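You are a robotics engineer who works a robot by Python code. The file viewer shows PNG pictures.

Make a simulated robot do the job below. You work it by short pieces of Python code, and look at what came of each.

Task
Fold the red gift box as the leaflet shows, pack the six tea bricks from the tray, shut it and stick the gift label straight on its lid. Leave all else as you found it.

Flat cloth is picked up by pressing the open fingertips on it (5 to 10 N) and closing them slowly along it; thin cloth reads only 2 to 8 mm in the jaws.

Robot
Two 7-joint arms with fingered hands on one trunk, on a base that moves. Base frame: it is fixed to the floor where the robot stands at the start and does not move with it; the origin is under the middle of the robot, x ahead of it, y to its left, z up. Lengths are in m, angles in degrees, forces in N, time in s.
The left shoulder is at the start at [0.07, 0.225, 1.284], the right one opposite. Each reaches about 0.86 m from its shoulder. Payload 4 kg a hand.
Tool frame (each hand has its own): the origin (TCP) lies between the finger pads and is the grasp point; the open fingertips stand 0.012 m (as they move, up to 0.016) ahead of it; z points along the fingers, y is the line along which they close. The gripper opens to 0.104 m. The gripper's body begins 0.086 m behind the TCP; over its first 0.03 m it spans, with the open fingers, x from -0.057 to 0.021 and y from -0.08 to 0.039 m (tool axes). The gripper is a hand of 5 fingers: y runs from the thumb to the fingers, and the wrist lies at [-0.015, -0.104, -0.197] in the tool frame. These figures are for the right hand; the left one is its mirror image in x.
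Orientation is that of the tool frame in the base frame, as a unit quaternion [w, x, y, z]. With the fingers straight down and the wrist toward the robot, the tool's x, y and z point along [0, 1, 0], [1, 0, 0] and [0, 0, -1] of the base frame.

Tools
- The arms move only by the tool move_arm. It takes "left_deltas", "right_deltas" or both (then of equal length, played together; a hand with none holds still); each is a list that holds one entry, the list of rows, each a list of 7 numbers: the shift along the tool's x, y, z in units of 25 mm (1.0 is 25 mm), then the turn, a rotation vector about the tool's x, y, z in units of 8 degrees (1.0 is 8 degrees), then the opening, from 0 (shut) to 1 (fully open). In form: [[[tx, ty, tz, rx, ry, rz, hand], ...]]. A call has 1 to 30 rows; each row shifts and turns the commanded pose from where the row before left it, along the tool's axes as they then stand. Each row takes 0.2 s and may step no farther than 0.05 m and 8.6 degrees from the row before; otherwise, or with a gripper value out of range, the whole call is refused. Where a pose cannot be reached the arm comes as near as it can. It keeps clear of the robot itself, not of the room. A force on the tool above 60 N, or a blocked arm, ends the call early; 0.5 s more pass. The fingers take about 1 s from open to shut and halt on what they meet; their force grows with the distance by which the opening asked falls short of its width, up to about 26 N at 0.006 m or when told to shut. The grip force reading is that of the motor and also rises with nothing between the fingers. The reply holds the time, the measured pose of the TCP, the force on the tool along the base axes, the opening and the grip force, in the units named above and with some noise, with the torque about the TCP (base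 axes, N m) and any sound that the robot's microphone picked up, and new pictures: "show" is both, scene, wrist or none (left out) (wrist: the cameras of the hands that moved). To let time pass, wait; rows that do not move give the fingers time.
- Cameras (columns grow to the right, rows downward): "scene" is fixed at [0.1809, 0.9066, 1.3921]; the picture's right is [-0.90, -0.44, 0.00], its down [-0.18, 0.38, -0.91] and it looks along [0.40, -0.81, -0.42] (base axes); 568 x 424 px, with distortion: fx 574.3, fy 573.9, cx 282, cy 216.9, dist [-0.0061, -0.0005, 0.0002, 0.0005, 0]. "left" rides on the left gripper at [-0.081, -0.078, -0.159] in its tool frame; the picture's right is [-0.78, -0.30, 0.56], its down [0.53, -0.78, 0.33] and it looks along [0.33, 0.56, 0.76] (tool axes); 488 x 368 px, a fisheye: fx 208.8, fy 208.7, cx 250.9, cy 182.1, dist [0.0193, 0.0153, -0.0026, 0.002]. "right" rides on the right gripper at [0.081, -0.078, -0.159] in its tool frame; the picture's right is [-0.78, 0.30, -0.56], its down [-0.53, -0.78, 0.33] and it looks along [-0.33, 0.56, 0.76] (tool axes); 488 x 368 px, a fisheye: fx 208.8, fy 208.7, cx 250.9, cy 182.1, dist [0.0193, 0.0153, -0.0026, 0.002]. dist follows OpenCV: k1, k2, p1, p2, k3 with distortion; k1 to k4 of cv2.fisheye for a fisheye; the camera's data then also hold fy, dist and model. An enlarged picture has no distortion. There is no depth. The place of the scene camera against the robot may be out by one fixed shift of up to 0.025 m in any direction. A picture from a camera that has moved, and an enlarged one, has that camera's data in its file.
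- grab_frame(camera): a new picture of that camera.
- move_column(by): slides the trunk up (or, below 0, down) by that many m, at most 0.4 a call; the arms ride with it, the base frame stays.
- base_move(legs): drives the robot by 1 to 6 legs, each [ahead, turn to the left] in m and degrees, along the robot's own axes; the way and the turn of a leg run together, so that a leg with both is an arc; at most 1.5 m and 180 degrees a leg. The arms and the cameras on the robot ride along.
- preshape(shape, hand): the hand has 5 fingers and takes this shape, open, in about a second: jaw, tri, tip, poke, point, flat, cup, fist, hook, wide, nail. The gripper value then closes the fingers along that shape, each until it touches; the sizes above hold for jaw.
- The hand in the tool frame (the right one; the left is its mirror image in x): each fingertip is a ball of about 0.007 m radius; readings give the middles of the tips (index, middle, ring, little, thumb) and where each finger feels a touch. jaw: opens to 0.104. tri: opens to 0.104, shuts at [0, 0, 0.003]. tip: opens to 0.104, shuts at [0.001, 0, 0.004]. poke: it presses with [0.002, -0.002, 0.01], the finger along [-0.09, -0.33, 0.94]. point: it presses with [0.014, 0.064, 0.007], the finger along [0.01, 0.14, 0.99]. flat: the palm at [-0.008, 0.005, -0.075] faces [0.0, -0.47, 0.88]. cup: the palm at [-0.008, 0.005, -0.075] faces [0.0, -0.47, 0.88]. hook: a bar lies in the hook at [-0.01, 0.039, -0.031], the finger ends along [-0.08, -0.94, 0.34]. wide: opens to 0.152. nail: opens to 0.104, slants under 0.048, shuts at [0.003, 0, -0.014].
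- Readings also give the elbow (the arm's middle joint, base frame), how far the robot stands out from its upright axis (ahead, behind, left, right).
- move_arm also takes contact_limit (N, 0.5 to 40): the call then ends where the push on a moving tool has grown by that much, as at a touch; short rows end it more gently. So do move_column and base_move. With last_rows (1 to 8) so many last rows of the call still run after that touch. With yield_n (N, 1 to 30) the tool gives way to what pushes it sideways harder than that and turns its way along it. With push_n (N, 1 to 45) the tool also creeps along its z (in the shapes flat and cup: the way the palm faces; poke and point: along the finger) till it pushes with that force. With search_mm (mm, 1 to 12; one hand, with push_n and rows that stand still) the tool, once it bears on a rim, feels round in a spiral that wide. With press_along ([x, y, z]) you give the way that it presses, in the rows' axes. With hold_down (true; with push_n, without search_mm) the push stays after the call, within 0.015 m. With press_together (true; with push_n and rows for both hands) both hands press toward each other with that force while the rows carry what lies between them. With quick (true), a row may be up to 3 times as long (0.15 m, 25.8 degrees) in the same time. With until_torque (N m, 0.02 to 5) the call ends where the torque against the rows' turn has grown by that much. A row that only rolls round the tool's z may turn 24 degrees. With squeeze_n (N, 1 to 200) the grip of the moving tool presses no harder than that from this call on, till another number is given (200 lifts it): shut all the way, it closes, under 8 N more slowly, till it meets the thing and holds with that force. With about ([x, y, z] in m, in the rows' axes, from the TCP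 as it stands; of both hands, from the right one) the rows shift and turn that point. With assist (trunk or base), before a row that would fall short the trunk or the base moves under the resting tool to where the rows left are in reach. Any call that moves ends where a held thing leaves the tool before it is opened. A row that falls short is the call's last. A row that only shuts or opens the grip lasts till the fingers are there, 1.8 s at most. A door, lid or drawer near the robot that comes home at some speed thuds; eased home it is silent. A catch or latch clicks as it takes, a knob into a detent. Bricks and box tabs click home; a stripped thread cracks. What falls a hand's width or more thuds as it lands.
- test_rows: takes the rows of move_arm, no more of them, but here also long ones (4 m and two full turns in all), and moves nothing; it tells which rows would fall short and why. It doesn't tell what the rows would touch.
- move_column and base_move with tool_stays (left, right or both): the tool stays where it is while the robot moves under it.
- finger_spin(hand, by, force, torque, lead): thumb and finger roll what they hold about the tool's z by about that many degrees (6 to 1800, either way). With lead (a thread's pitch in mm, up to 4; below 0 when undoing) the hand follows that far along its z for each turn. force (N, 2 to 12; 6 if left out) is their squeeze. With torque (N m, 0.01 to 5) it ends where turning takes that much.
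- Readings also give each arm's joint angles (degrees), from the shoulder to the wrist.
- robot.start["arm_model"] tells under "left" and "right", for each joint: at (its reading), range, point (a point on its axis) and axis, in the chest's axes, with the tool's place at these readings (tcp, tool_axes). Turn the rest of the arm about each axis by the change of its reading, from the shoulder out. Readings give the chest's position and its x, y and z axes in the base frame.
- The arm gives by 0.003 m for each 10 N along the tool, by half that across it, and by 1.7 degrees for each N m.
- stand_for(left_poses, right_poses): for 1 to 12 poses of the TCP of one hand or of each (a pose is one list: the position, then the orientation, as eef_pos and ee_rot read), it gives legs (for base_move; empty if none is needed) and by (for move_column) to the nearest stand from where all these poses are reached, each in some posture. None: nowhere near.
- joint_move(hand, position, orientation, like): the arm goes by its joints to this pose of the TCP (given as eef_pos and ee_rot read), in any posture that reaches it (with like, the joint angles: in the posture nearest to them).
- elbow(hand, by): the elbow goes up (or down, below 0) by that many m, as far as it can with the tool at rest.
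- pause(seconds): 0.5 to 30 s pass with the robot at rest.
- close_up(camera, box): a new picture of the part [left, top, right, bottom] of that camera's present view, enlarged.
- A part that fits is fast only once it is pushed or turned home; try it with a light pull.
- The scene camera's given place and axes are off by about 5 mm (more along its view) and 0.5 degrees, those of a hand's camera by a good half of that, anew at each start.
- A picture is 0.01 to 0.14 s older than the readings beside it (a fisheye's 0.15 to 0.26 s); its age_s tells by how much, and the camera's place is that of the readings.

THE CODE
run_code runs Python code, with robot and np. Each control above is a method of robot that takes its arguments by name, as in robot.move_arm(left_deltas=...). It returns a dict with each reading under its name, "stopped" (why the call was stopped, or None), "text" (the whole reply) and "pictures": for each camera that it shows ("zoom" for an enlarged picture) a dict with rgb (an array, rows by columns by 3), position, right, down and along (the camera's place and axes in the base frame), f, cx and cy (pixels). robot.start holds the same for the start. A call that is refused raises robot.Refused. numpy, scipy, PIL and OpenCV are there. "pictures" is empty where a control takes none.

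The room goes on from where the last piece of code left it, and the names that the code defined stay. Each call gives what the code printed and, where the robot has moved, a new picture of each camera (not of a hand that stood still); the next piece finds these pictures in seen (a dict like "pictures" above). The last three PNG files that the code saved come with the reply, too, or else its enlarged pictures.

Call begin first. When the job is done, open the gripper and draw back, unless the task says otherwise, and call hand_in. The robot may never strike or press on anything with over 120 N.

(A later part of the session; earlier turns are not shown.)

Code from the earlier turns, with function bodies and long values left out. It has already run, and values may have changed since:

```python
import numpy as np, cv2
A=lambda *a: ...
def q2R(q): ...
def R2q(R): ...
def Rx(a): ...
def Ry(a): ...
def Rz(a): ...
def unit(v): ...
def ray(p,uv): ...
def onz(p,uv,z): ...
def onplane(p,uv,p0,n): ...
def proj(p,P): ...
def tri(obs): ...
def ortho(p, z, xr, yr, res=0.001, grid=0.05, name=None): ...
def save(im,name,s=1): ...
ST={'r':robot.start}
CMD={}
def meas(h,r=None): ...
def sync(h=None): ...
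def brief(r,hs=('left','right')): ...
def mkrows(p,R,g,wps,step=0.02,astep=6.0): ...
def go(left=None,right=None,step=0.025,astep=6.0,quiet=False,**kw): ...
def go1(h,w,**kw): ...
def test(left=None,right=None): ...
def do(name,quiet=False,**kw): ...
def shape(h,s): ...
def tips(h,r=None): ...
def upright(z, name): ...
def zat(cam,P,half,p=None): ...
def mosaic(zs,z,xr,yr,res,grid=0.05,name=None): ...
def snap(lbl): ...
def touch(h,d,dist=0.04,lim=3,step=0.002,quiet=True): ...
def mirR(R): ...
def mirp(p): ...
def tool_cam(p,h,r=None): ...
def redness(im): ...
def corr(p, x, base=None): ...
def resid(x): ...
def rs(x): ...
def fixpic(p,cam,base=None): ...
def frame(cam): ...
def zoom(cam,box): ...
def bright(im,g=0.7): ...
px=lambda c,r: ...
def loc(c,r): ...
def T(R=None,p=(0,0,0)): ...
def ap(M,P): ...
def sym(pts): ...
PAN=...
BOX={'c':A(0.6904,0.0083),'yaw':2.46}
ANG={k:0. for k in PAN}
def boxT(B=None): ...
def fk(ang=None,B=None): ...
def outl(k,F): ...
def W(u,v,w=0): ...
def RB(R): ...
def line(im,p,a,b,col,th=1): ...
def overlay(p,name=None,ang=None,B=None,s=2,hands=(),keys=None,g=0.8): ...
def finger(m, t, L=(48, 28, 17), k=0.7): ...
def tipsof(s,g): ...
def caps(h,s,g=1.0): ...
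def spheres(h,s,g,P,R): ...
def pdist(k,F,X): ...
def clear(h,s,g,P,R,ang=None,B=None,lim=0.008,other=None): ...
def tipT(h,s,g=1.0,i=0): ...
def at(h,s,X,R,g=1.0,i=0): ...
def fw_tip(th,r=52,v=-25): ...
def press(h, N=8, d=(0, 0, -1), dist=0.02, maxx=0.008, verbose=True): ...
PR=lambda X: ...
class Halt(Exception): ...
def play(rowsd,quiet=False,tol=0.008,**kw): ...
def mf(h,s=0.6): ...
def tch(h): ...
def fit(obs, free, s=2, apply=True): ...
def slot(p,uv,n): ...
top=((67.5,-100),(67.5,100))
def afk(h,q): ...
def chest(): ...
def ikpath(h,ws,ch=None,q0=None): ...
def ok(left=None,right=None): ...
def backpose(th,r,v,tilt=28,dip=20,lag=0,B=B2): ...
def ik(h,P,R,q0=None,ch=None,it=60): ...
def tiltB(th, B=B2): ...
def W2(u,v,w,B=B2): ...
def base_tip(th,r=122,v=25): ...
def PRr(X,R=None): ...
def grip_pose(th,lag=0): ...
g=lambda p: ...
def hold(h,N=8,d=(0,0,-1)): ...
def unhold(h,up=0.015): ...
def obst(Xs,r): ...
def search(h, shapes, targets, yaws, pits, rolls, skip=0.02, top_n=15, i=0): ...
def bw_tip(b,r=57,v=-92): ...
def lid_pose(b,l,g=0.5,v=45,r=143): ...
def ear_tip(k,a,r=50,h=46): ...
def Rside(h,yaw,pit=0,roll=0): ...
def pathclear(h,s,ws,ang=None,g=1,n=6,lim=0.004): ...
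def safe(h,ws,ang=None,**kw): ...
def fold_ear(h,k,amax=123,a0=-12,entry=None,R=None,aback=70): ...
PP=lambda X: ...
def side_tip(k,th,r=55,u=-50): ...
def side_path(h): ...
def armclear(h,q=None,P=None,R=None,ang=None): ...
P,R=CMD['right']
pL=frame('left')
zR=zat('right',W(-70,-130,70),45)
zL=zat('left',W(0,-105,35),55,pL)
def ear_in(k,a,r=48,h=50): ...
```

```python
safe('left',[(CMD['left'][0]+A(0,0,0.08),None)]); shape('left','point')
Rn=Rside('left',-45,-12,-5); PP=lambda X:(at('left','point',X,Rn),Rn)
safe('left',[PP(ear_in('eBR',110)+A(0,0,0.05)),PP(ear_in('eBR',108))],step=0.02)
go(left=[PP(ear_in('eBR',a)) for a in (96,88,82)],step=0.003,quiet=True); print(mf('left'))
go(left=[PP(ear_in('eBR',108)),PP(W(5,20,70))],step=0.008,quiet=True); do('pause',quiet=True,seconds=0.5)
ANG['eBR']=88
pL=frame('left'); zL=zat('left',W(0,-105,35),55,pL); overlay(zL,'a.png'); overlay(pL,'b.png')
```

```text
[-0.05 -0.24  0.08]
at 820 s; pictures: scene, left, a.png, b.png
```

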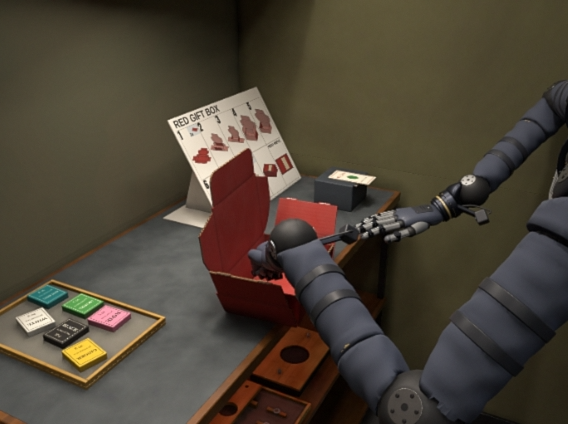

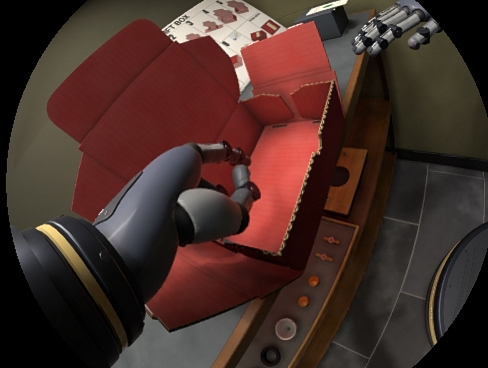

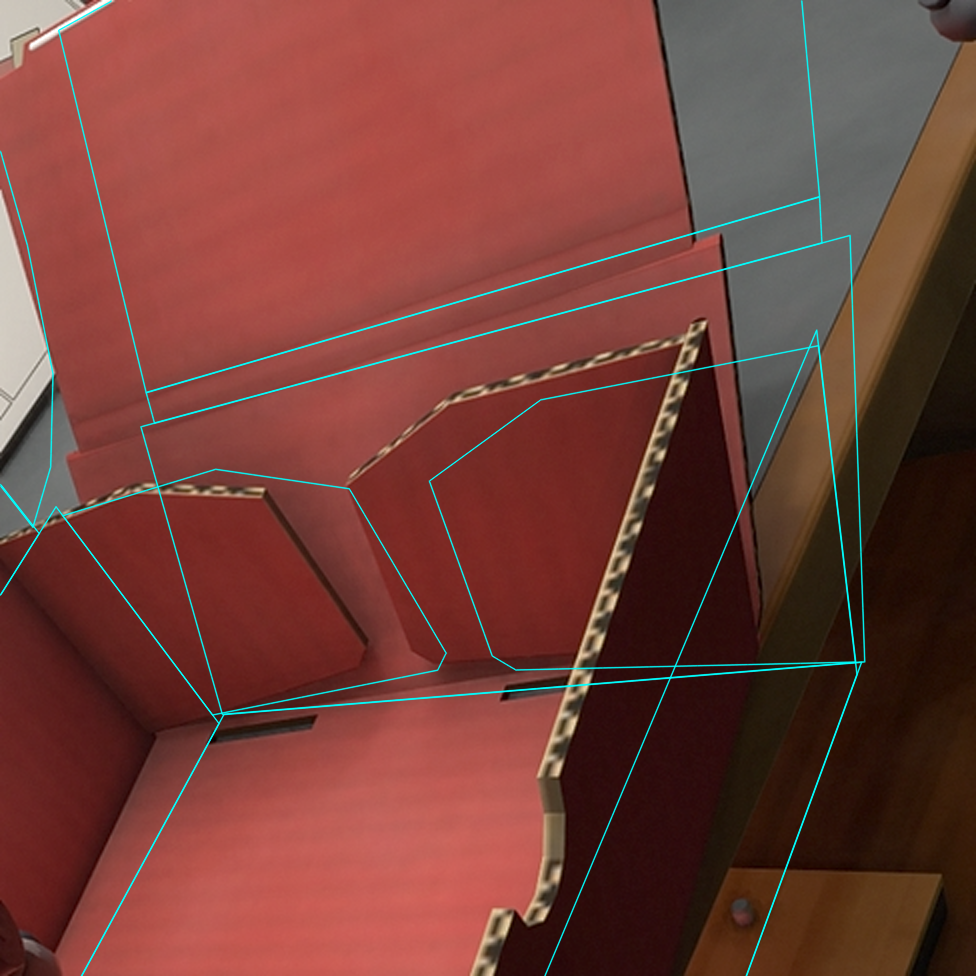

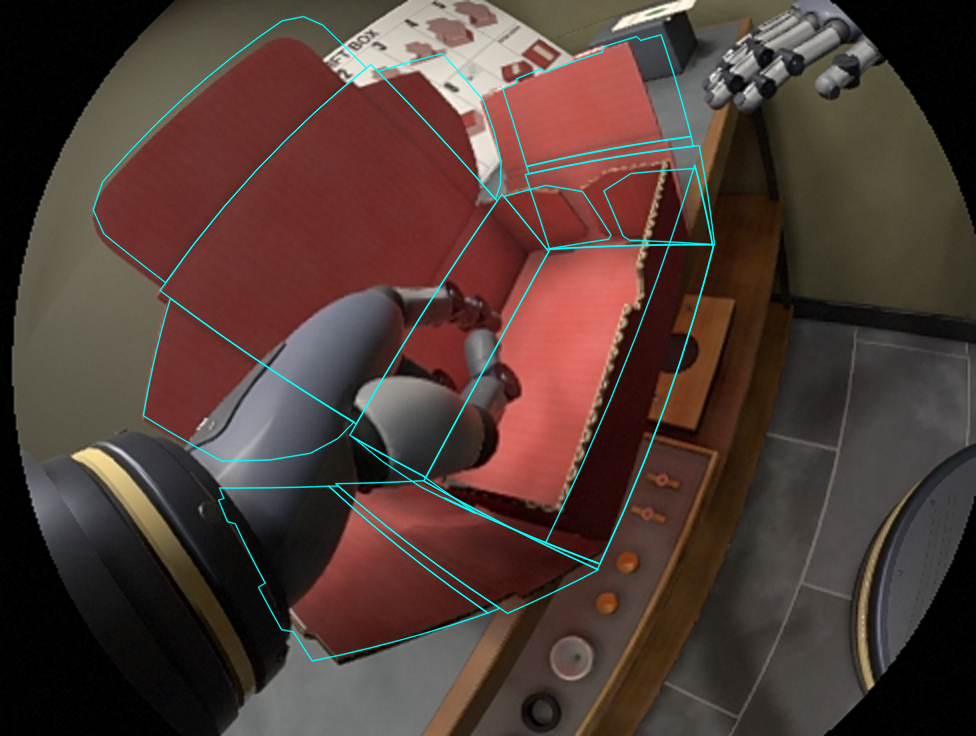

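```python
BOX['yaw']+=6; BOX['c']=BOX['c']+A(0.01,0)
fit([slot(zL,(262,730),'RB'),(zL,(504,693),'base',(-23.2,-101.6,1)),(zL,(155,735),'base',(70.5,-105.5,1)),(zL,(700,322),'F',(67.5,105.5)),(pL,(557,507),'F',(67.5,-105.5)),(zL,(550,776),'F',(67.5,10.5)),
 (zL,(447,400),'eFR',(42.5,-63)),(zL,(350,480),'eFR',(67,-50)),(zL,(145,487),'eBR',(42.5,63)),(zL,(264,493),'eBR',(67,50)),(zL,(722,236),'SR',(68,-72.5)),(zL,(69,455),'SR',(68,72.5)),
 (pL,(420,72),'fR',(59,112)),(pL,(160,298),'lid',(139,97)),(pL,(339,663),'IL',(66.4,65.8)),(pL,(630,43),'IR',(66.4,-65.8))],['x','y','yaw','F','eFR','eBR','B','SR','SL','IR'])
overlay(zL,'a.png'); overlay(pL,'b.png')
```

```text
fit {'F': 86.3, 'eFR': 88.1, 'eBR': 88.1, 'B': 84.4, 'SR': 65.7, 'SL': 63.2, 'IR': -1.1} [0.6272 0.017 ] {'yaw': 5.442} res [-0.4 -0.3  0.3 -0.2  0.2 -0.2 -0.5 -0.8  0.6  2.3 -0.5  0.4  0.2 -0.4 -0.2  0.2 -1.4 -0.5  0.6  0.2  0.  -0.3 -0.2 -0.3 -0.7 -2.1 -1.8 -0.2 -0.3  0.1  0.3
 -1.4]
at 820 s; pictures: a.png, b.png
```

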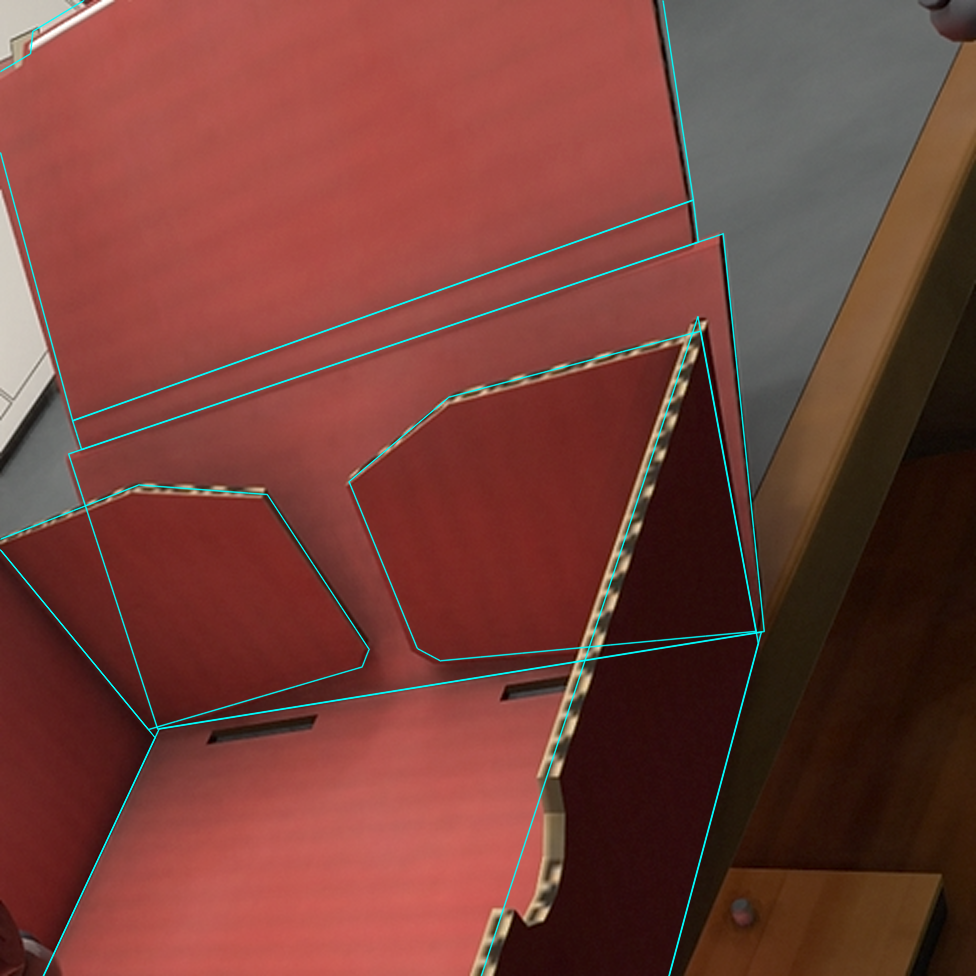

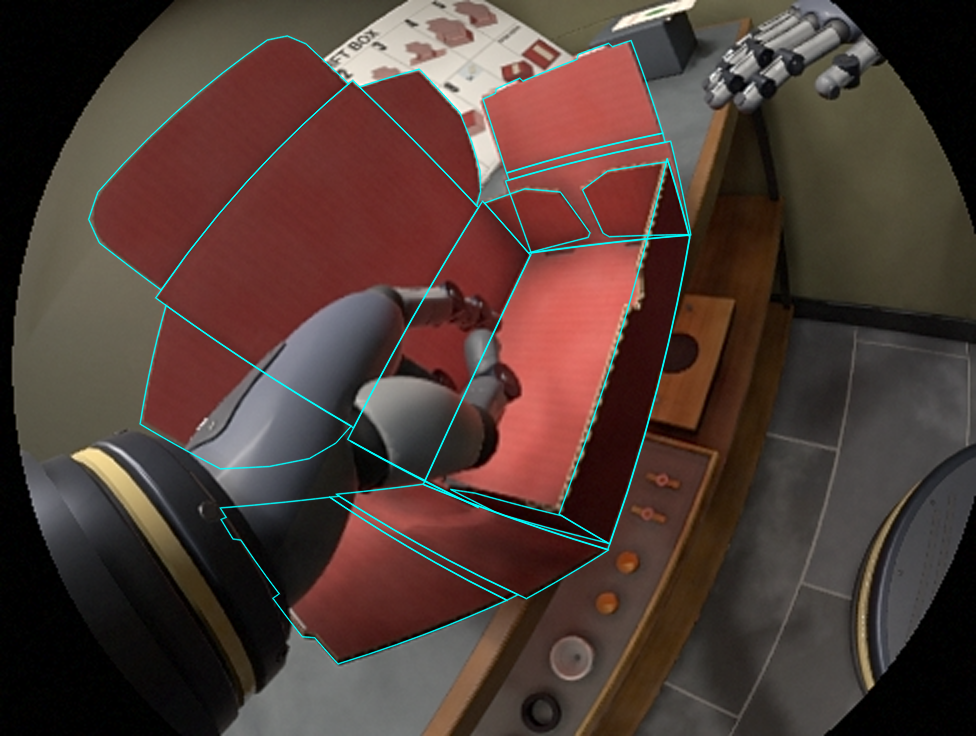

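```python
def roll_pose(h,side,phi,tau,g=None,r=50,u=0,gap=10.5):
    s=1 if h=='left' else -1; S_,s_,I_=('SL','sL','IL') if h=='left' else ('SR','sR','IR')
    a={S_:side,s_:min(phi,90),I_:max(phi-90,0)}
    X=ap(fk(a)[I_],A(r,-s*u,-8)/1000); R=Rside(h,-90,-tau,0)
    vin=108.5-s*(boxT()[:3,:3].T@(X-boxT()[:3,3]))[1]*1000
    if g is None: g=min(0.6,((vin+gap)/np.cos(np.radians(tau))-12)/107)
    return (at(h,'jaw',X,R,g,i=1),R,g),a
RS=[(55,0,36,0.6),(66,0,36,0.6),(78,0,36,0.6),(90,0,36,0.6),(90,15,36,0.6),(90,30,36,0.6),(90,45,36,0.6),(90,60,35,0.6),(90,75,32,None),(90,90,28,None),(90,105,20,None),(90,120,12,None),(90,135,6,None),(90,150,2,None),(90,165,0,None),(90,178,0,None)]
RLh=Rside('left',-40); PLh=at('left','poke',W(0,48,8),RLh)
print(clear('left','poke',1,PLh,RLh,lim=0.03),armclear('left',P=PLh,R=RLh))
for a in RS:
    (P,R,g),an=roll_pose('right',*a); X,r_,N=spheres('right','jaw',g,P,R)
    print(a[:2],round(g,2),clear('right','jaw',g,P,R,an,other=('left','poke',1,PLh,RLh)),round(obst(X,r_)*1000),clear('left','poke',1,PLh,RLh,an,lim=0.02).get('IR'))
P,R,g=roll_pose('right',*RS[0])[0]; print(armclear('right',P=P,R=R)); ikpath('right',[roll_pose('right',*a)[0] for a in RS[::5]]);
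```

```text
{'base': ('i2', 0), 'F': ('t0', 25), 'B': ('palm', 26), 'eFL': ('t0', 23), 'eBL': ('l1', 19), 'lid': ('palm', 22), 'table': ('i2', 2)} ('IL', 37, 'table', 164, 'obst', 254, array([0.32, 0.34, 0.93]))
(55, 0) 0.6 {'IR': ('i2', -8)} 39 None
(66, 0) 0.6 {'IR': ('i1', -8)} 54 None
(78, 0) 0.6 {'IR': ('m1', -6)} 70 None
(90, 0) 0.6 {'IR': ('m1', -3)} 86 None
(90, 15) 0.6 {'IR': ('m2', 0)} 94 None
(90, 30) 0.6 {'IR': ('m2', 0)} 100 None
(90, 45) 0.6 {'IR': ('m2', 0)} 104 None
(90, 60) 0.6 {'IR': ('m2', 0)} 109 None
(90, 75) 0.58 {'eFR': ('t2', 4), 'SR': ('t2', 3), 'IR': ('m2', 0)} 120 None
(90, 90) 0.6 {'eFR': ('t2', 4), 'SR': ('t2', 3), 'IR': ('m2', 0)} 129 None
(90, 105) 0.56 {'eFR': ('t2', 3), 'SR': ('t2', 3), 'IR': ('m2', 0)} 152 None
(90, 120) 0.5 {'eFR': ('t2', 3), 'SR': ('t2', 2), 'IR': ('m2', 0)} 154 None
(90, 135) 0.43 {'eFR': ('t2', 3), 'SR': ('t2', 2), 'IR': ('m2', 0)} 156 None
(90, 150) 0.34 {'eFR': ('t2', 3), 'SR': ('t2', 2), 'IR': ('m2', 0)} 156 None
(90, 165) 0.24 {'eFR': ('t2', 3), 'SR': ('t2', 2), 'IR': ('m2', 0)} 157 None
(90, 178) 0.14 {'eFR': ('t2', 3), 'SR': ('t2', 2), 'IR': ('m2', 0)} 156 None
('IR', 206, 'table', 136, 'obst', 45, array([ 0.37, -0.4 ,  1.04]))
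  q [ 62.  34. -68.  39. -36.  88.  75.] err 0.000 margin 27 elbow [ 0.37 -0.4   1.04] wrist [ 0.67 -0.4   0.96]
  q [ 62.  34. -70.  58. -36.  72.  85.] err 0.000 margin 43 elbow [ 0.37 -0.4   1.04] wrist [ 0.66 -0.3   0.98]
  q [ 66.  31. -79.  63. -49.  62.  95.] err 0.000 margin 53 elbow [ 0.39 -0.38  1.05] wrist [ 0.65 -0.23  0.99]
  q [ 72.  28. -89.  66. -66.  60. 110.] err 0.000 margin 51 elbow [ 0.4  -0.36  1.08] wrist [ 0.65 -0.19  1.  ]
at 820 s; pictures: none, as the robot has not moved
```

```python
safe('left',[(CMD['left'][0]+A(0,0,0.04),None)]); shape('left','poke')
safe('left',[(PLh+A(0,0,0.09),RLh),(PLh+A(0,0,0.008),RLh)],step=0.02)
P,R,g=roll_pose('right',46,0,40,0.6)[0]
safe('right',[(A(0.47,-0.24,0.84),Rside('right',-40,-25,0)),(A(0.54,-0.29,0.90),Rside('right',-65,-30,0))]); shape('right','jaw'); go(right=(None,None,0.6),quiet=True)
safe('right',[(P+A(0,-0.02,0.02),R),(P,R)],step=0.02); print(armclear('right'))
press('left',4,verbose=False); hold('left',9)
assert ok(right=[roll_pose('right',*a)[0] for a in RS])
for a in RS[:10]:
    w,an=roll_pose('right',*a); go(right=w,step=0.005,astep=2,quiet=True); f=mf('right'); print(a[:2],f,ST['r']['left_mean force'],[k for k,t in zip('imrlt',tch('right') or []) if t])
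    if np.linalg.norm(f)>8: break
overlay(frame('left'),'a.png',an); overlay(frame('right'),'b.png',an)
```

```text
('IR', 194, 'table', 108, 'obst', 17, array([ 0.38, -0.35,  1.03]))
t=838.8 stop=None
 L p=[0.6243 0.0658 0.7925] z=[-0. -0. -1.] y=[ 0.82 -0.57 -0.  ] F=[-1.3, 1.9, 8.9] op=0.0000 gf=0.1
   | left_mean force: [-1.5, 1.3, 7.37]
   | left_still pressing with: 9
   | left_touch: [[-0.0041, 0.0016, 0.0097], -, -, -, -]
   | right_mean force: [-0.13, 0.07, -0.15]
   | left joints allow a turn about the tool's z of: [110.0, -110.0]
(55, 0) [ 0.03  0.08 -0.33] [-1.02, 0.8, 9.74] []
(66, 0) [ 0.01  0.18 -0.02] [1.67, -0.29, 9.94] []
(78, 0) [ 0.38 -0.32  0.04] [-0.98, 0.55, 9.83] ['m']
(90, 0) [-0.07 -0.43  0.02] [-1.4, 0.99, 8.36] ['m']
(90, 15) [ 0.52 -1.56  0.21] [-0.96, 0.78, 7.78] ['i']
(90, 30) [ 0.09 -1.78  0.25] [-1.16, 1.17, 8.14] ['i']
(90, 45) [ 0.28 -1.39  1.19] [-1.0, 0.6, 8.02] ['m']
(90, 60) [ 0.18 -1.51  0.84] [-1.59, 1.13, 8.34] ['m']
(90, 75) [-0.09 -1.07  1.06] [-3.43, 1.77, 9.35] ['m']
(90, 90) [-0.08 -1.34  2.19] [-3.36, 1.72, 8.86] ['m', 't']
at 860 s; pictures: scene, right, left, a.png, b.png
```

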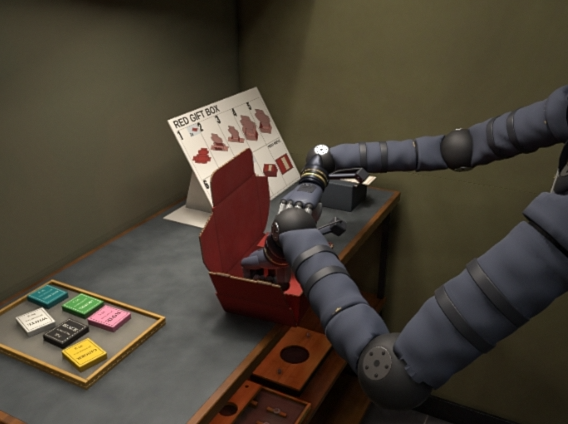

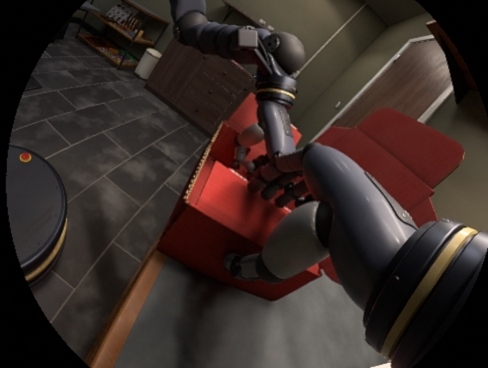

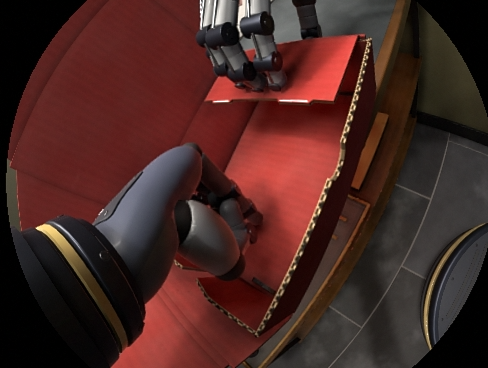

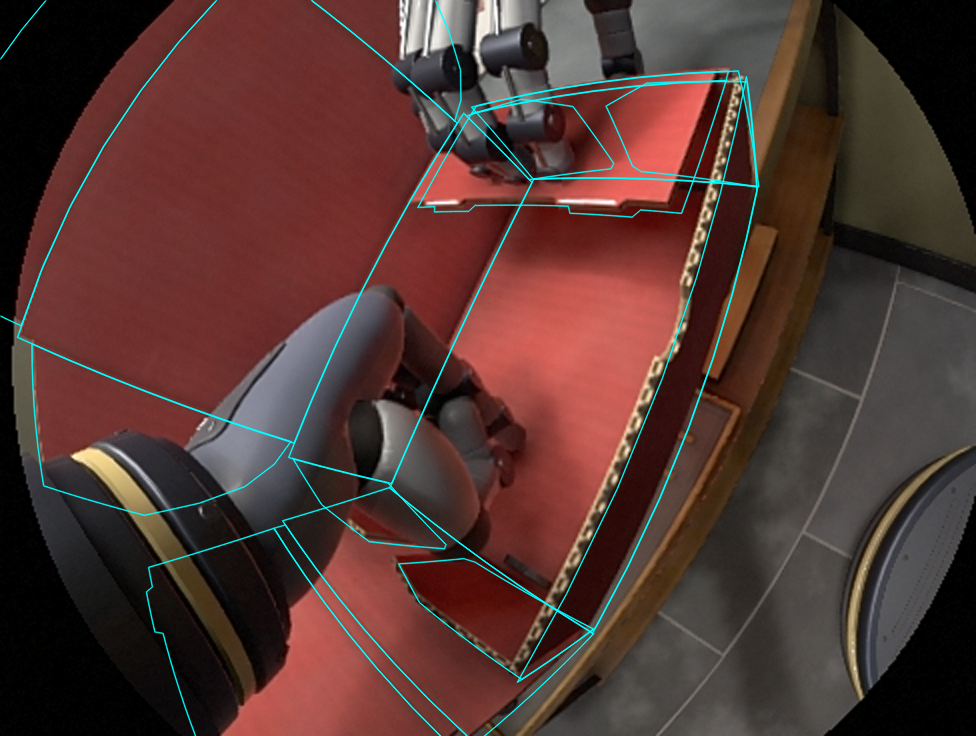

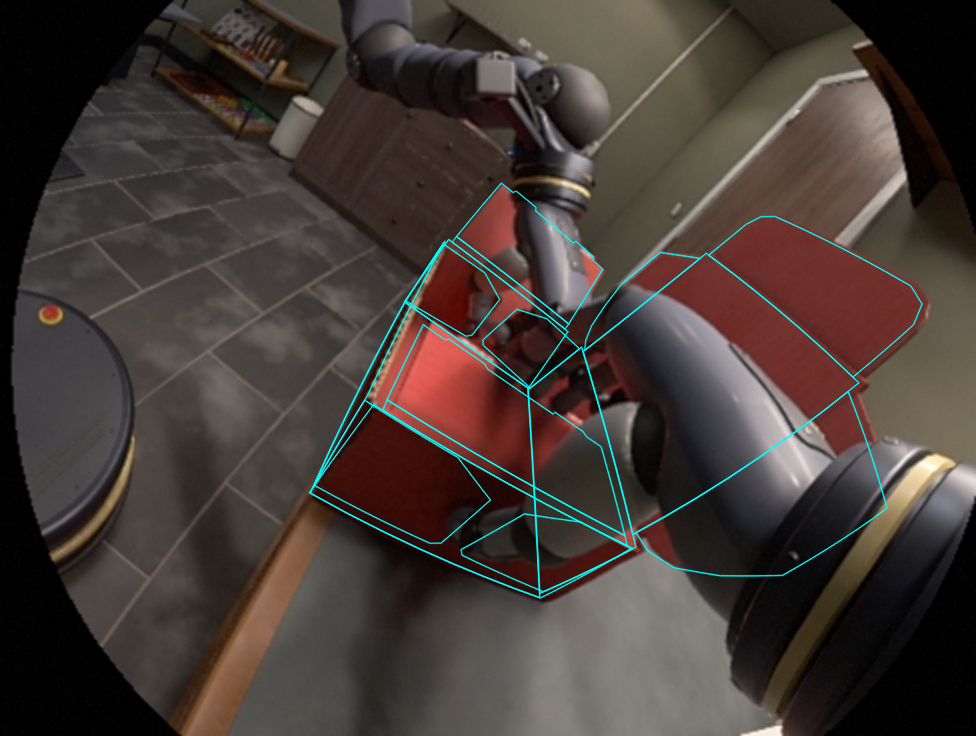

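```python
def roll_steps(h,steps,fmax=9):
    o='left' if h=='right' else 'right'
    for a in steps:
        w,an=roll_pose(h,*a); r=go1(h,w,step=0.004,astep=2,quiet=True); tx=[l for l in r['text'].split('\n') if 'sound' in l or 'click' in l or 'heard' in l]
        f=mf(h); r=ST['r']; tx+=[l for l in r['text'].split('\n') if 'sound' in l or 'click' in l or 'heard' in l]
        print(a[:2],f,r[o+'_mean force'],[k for k,t in zip('imrlt',tch(h) or []) if t],'op',r[h+'_opening'],'ask %.4f'%(w[2]*0.104),'gf',r[h+'_grip_force'],tx)
        if np.linalg.norm(f)>fmax: break
    return an
an=roll_steps('right',RS[10:14])
pL=frame('left'); overlay(zat('left',W(0,-90,35),60,pL),'a.png',an); overlay(frame('right'),'b.png',an)
```

```text
(90, 105) [ 0.2  -2.18  2.98] [-3.01, 1.44, 9.19] ['i', 't'] op 0.057 ask 0.0579 gf 0.9 []
(90, 120) [ 0.72 -2.44  2.75] [-3.04, 1.64, 8.82] ['i', 't'] op 0.0511 ask 0.0521 gf 0.4 []
(90, 135) [ 0.1  -3.09  3.65] [-2.86, 1.25, 8.82] ['i', 't'] op 0.0423 ask 0.0449 gf 1.5 []
(90, 150) [ 0.45 -4.27  3.01] [-2.9, 2.03, 8.47] ['i', 't'] op 0.0336 ask 0.0358 gf 2.6 []
at 867 s; pictures: scene, right, a.png, b.png
```

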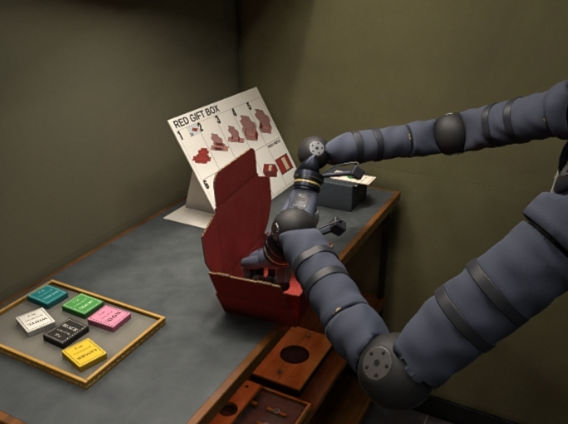

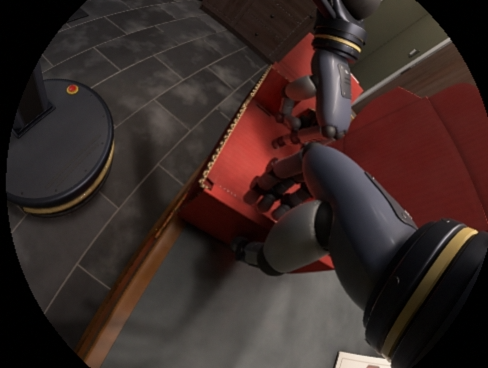

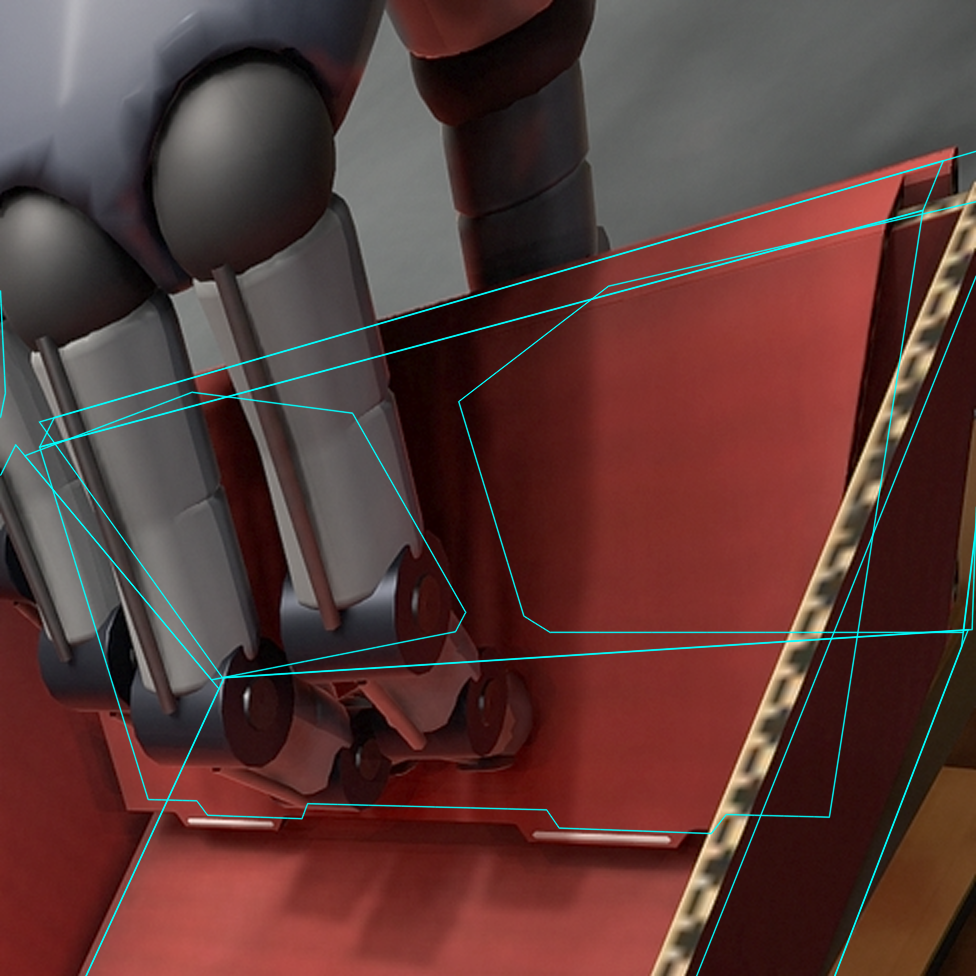

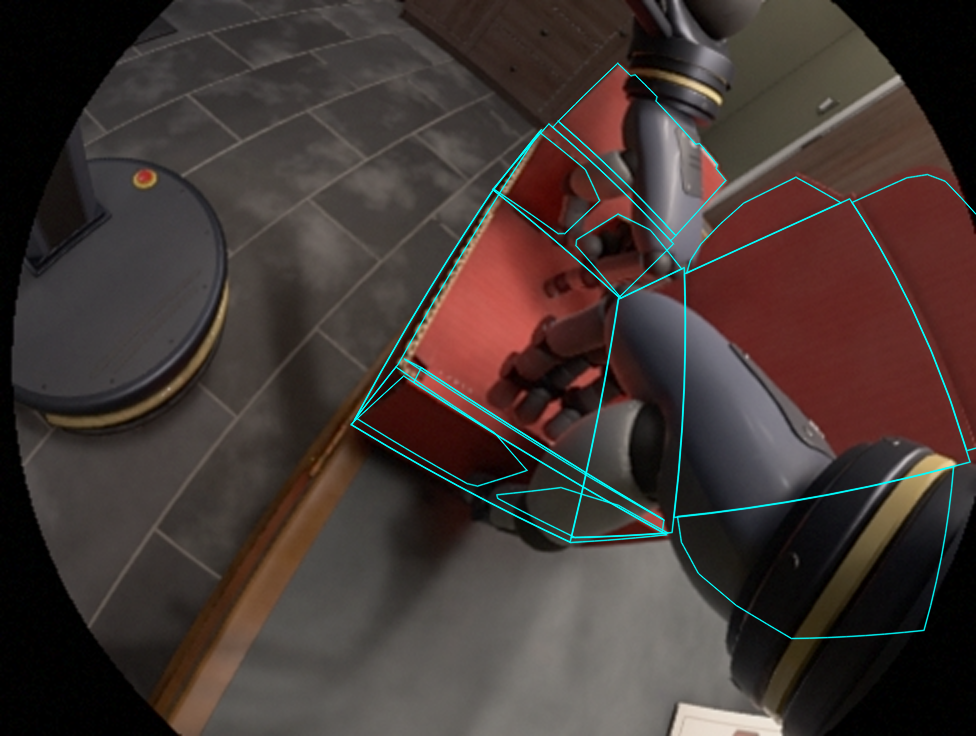

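```python
an=roll_steps('right',[(90,158,1,None,50,0,12),(90,165,0,None,50,0,12),(90,171,0,None,50,0,12),(90,177,0,None,50,0,11.5)],fmax=12)
pL=frame('left'); overlay(zat('left',W(0,-90,35),60,pL),'a.png',an)
```

```text
(90, 158) [-0.48  0.5   1.41] [-2.63, 0.85, 9.12] ['i', 'm', 't'] op 0.0312 ask 0.0316 gf 0.1 []
(90, 165) [-0.79 -3.01  1.62] [-2.15, 1.21, 8.75] ['i', 't'] op 0.0247 ask 0.0263 gf 1.7 []
(90, 171) [ 0.34 -1.02  3.2 ] [-2.06, 1.22, 8.42] ['i', 'm', 'r', 't'] op 0.0228 ask 0.0215 gf 6.8 []
(90, 177) [ 0.29 -1.11  5.46] [-2.27, 1.48, 8.63] ['i', 'm', 'r', 't'] op 0.019 ask 0.0160 gf 14.1 []
at 872 s; pictures: scene, right, a.png
```

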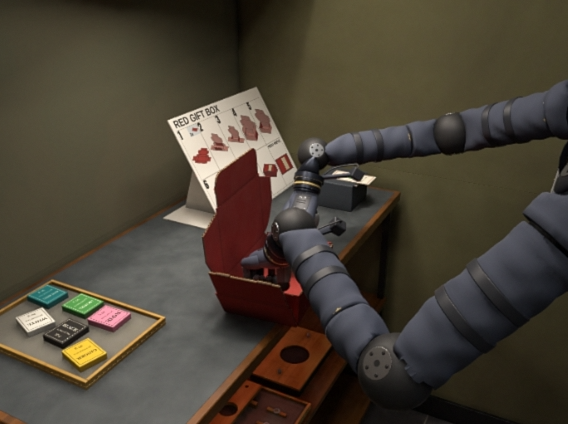

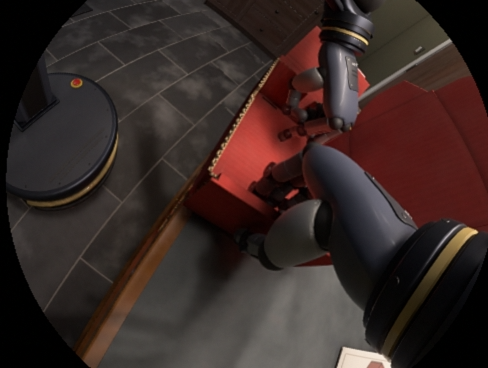

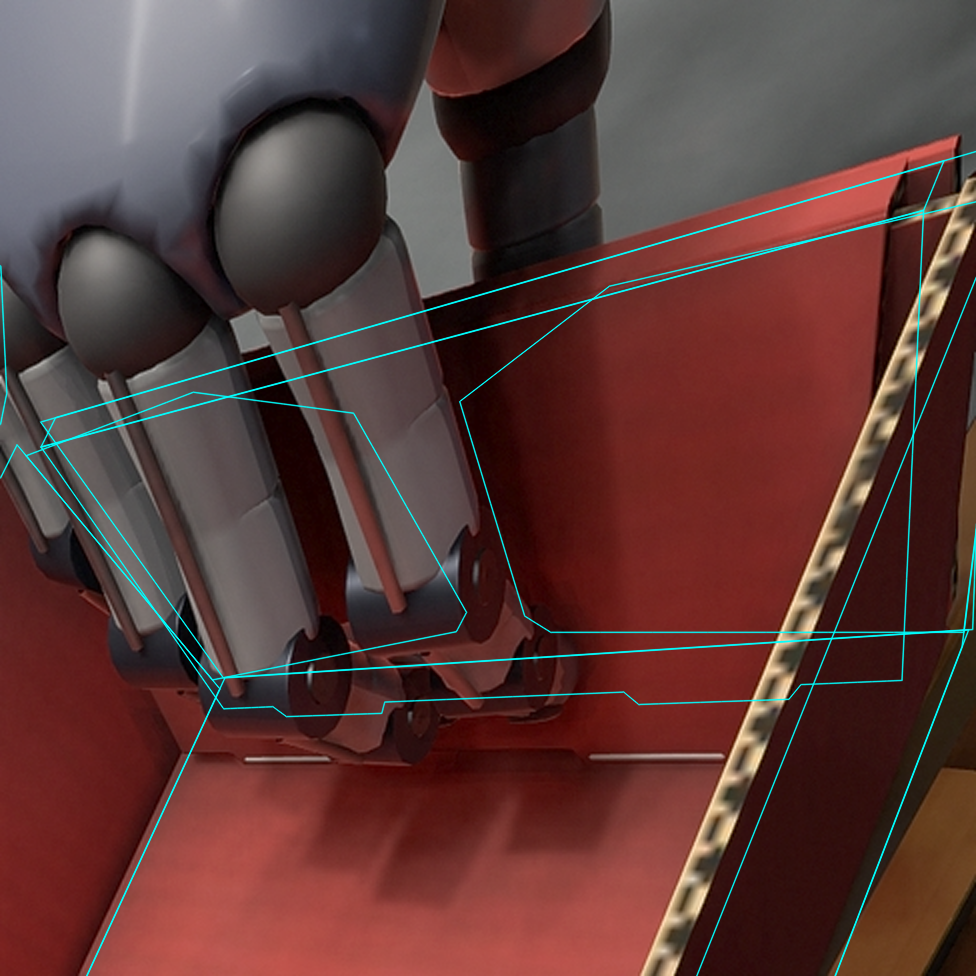

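```python
P,R=CMD['right']
for dz,g in ((0.0012,0.13),(0.002,0.10),(0.0022,0.07)):
    r=go(right=(P+A(0,0,dz)-R[:,1]*(0.154-g)*0.104*0.25,R,g,2),quiet=True); t1=r['text']; f=mf('right'); r=ST['r']
    print(g,f,r['right_opening'],r['right_grip_force'],[l for l in (t1+'\n'+r['text']).split('\n') if any(k in l for k in ('sound','click','heard','micro'))])
    if r['right_opening']<0.011: break
pL=frame('left'); overlay(zat('left',W(0,-90,35),60,pL),'a.png',an,keys=[])
```

```text
0.13 [ 0.99 -1.64  3.06] 0.0171 13.9 []
0.1 [ 1.36 -2.97  1.26] 0.0115 7.5 ['heard: click, click']
0.07 [ 0.24 -1.72  1.63] 0.0096 9.8 ['heard: click, click']
at 877 s; pictures: scene, right, a.png
```

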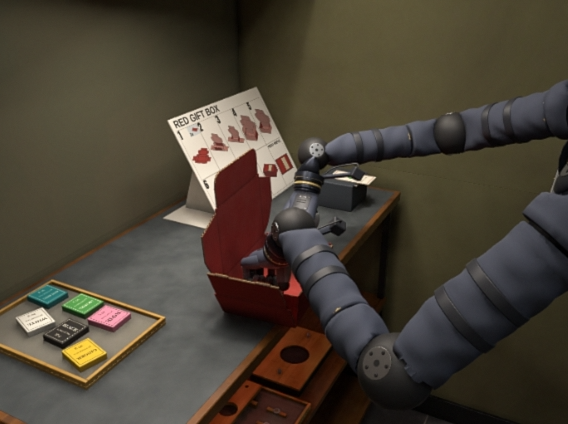

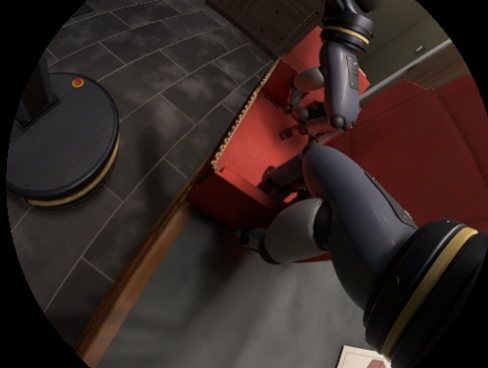

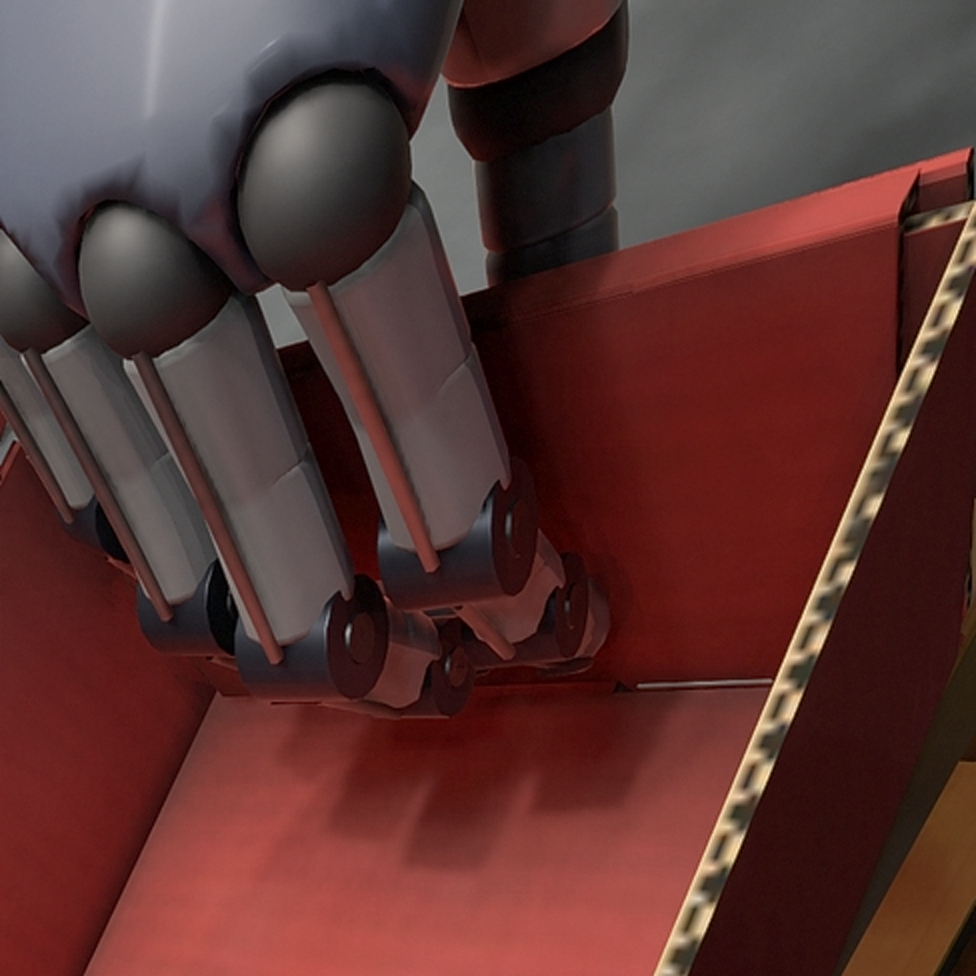

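```python
import inspect
p,R=CMD['right']
r=go1('right',(p,R,0.35,5),quiet=True); print(r['text'][:900])
r=go1('right',(p+A(0,0,0.05),R,0.35),step=0.01,quiet=True); print([l for l in r['text'].split('\n') if 'heard' in l])
ANG.update(SR=90,sR=90,IR=90)
pl=frame('left'); pr=frame('right'); overlay(pl,'a.png'); overlay(pr,'b.png')
zat('left',W(0,-100,20),70)
```

```text
t: 879.3
left_eef_pos: [0.6266, 0.067, 0.794]
left_ee_rot: [0.001, 0.885, 0.465, 0.0]
left_force: [-2.6, 2.6, 9.4]
left_mean force: [-2.05, 1.23, 9.25]
left_still pressing with: 9
left_torque: [-0.09, -0.02, -0.05]
left_opening: 0.0
left_grip_force: 0.1
left_shape: poke
left_fingertips: [[-0.0023, 0.0014, 0.0037], [0.0087, -0.0037, -0.0472], [0.0242, -0.0075, -0.0549], [0.0368, -0.0087, -0.0616], [-0.0063, -0.0039, -0.0409]]
left_touch: [[-0.004, 0.0072, 0.011], -, -, -, -]
left_joint angles: [36.8, 22.0, -44.1, 91.8, 35.5, -67.4, 8.5]
left_elbow: [0.3144, 0.3372, 0.929]
right_eef_pos: [0.6258, -0.088, 0.8082]
right_ee_rot: [0.001, -0.052, 0.999, -0.002]
right_force: [-0.2, 0.0, 0.7]
right_mean force: [0.03, -0.42, 0.36]
right_torque: [0.05, 0.02, 0.01]
right_opening: 0.0371
right_grip_force: 0.0
right_shape: jaw
right_fingertips: [[0.0056, 0.0252, 0.0033], [-0.0114, 0.0256, 0.0035], [-0
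[]
at 881 s; pictures: scene, right, a.png, b.png
```

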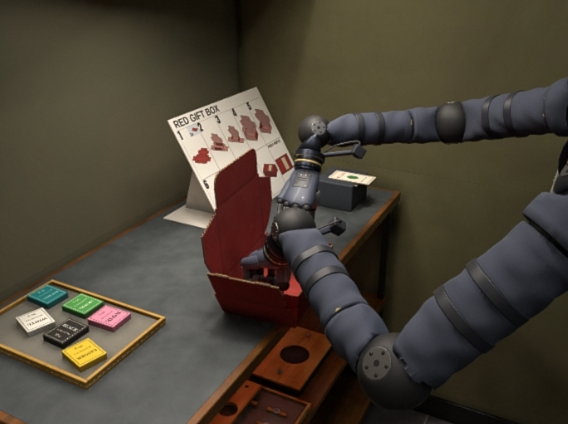

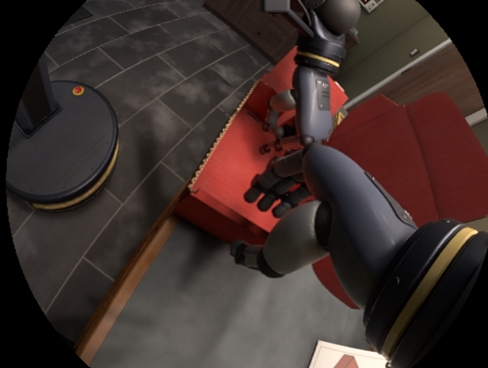

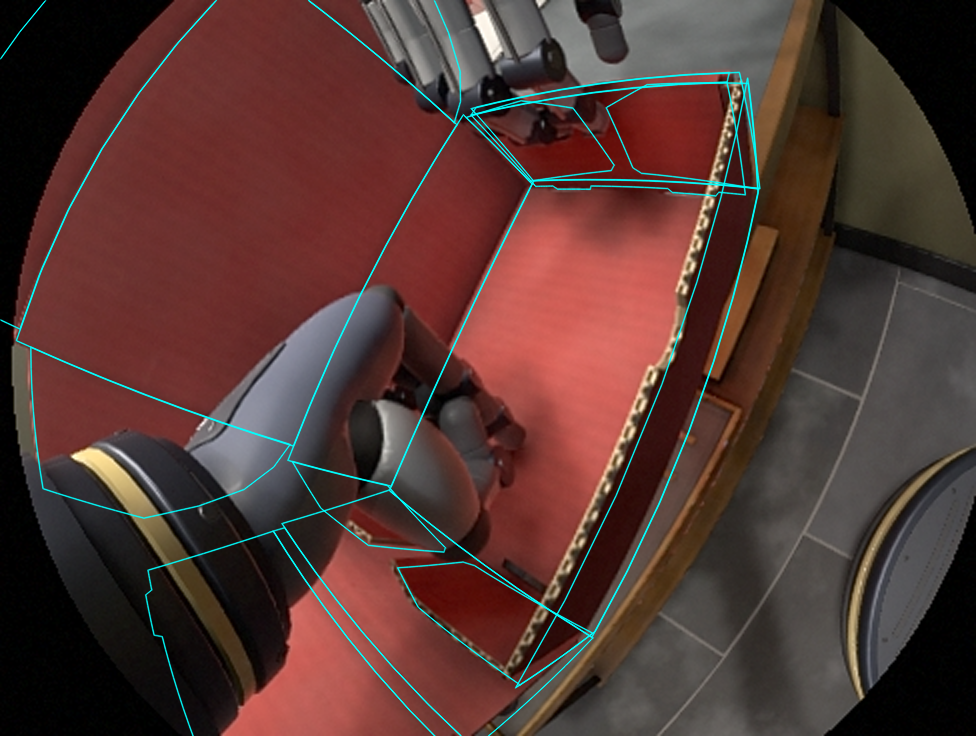

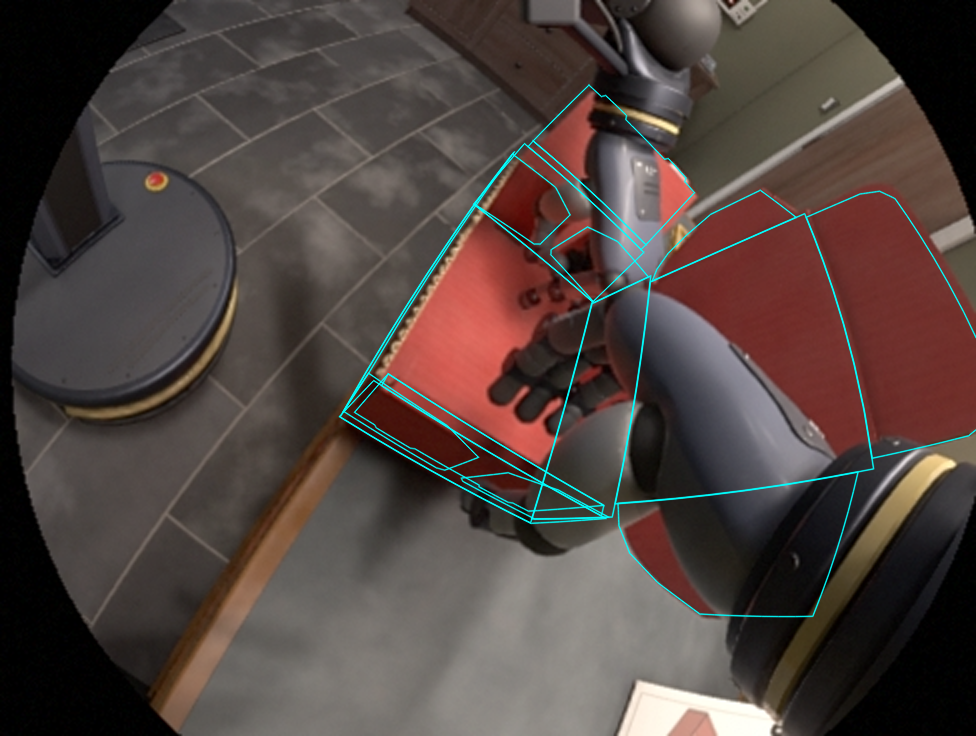

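```python
p,R=CMD['right']
r=go1('right',(p+A(0,-0.0,0.05),R,0.35),step=0.012,quiet=True); print([l for l in r['text'].split('\n') if 'heard' in l])
z=zat('left',W(0,-100,25),90); save(bright(z),'a.png') if False else None
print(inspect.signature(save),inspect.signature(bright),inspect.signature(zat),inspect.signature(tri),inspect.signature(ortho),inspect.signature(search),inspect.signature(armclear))
z=zat('left',W(-35,-102,3),30)
z=zat('left',W(35,-102,3),30)
```

```text
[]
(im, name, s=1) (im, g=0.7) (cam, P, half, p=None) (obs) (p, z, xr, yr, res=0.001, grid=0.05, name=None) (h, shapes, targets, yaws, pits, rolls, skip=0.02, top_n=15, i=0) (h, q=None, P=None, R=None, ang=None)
at 882 s; pictures: scene, right, 1051_zoom.png, 1053_zoom.png, 1055_zoom.png
```

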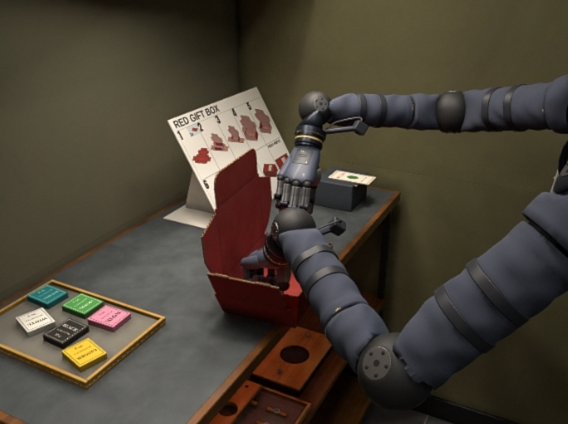

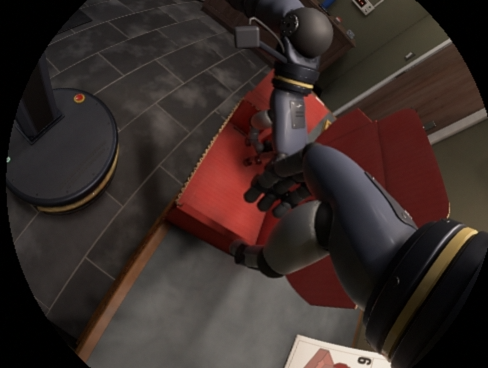

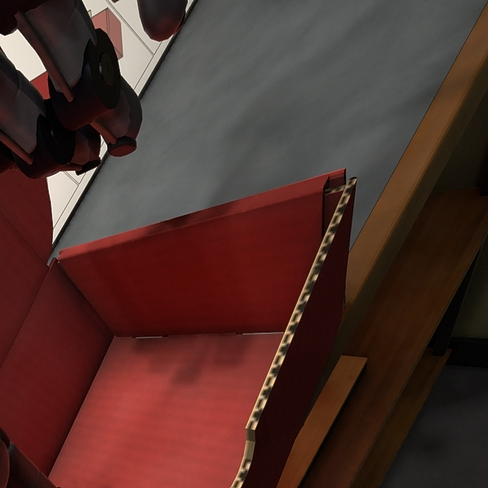

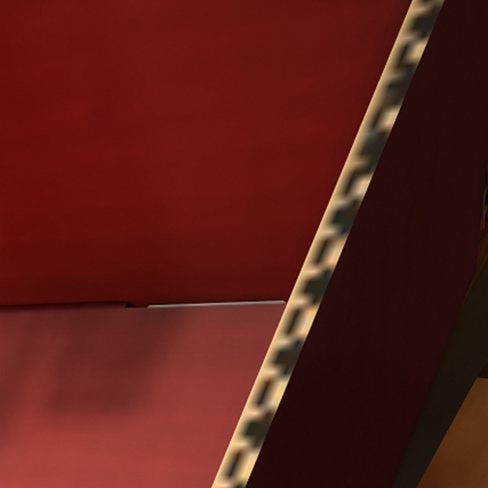

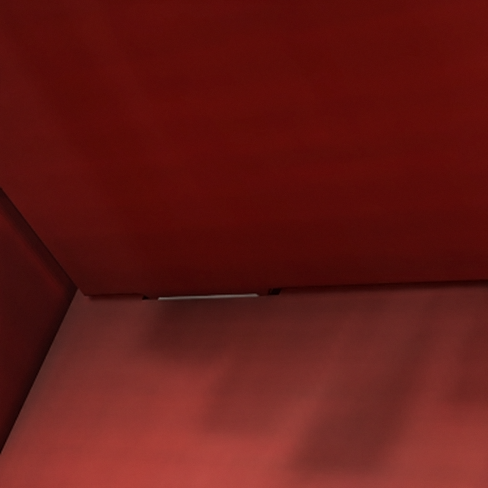

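```python
unhold('left',0.015)
p,R=CMD['left']
r=go1('left',(p+A(0,0,0.10),R),step=0.015,quiet=True); brief(r,('left',))
ANG.update(F=89,B=88)
pl=frame('left'); pr=frame('right'); overlay(pl,'a.png'); overlay(pr,'b.png'); save(bright(pl['rgb']),'c.png',2)
```

```text
t=885.6 stop=None
 L p=[0.6249 0.0653 0.9022] z=[-0.  0. -1.] y=[ 0.82 -0.57 -0.01] F=[0.7, -0.4, -0.3] op=0.0000 gf=0.0
   | left joints allow a turn about the tool's z of: [140.0, -70.0]
at 886 s; pictures: scene, left, a.png, b.png, c.png
```

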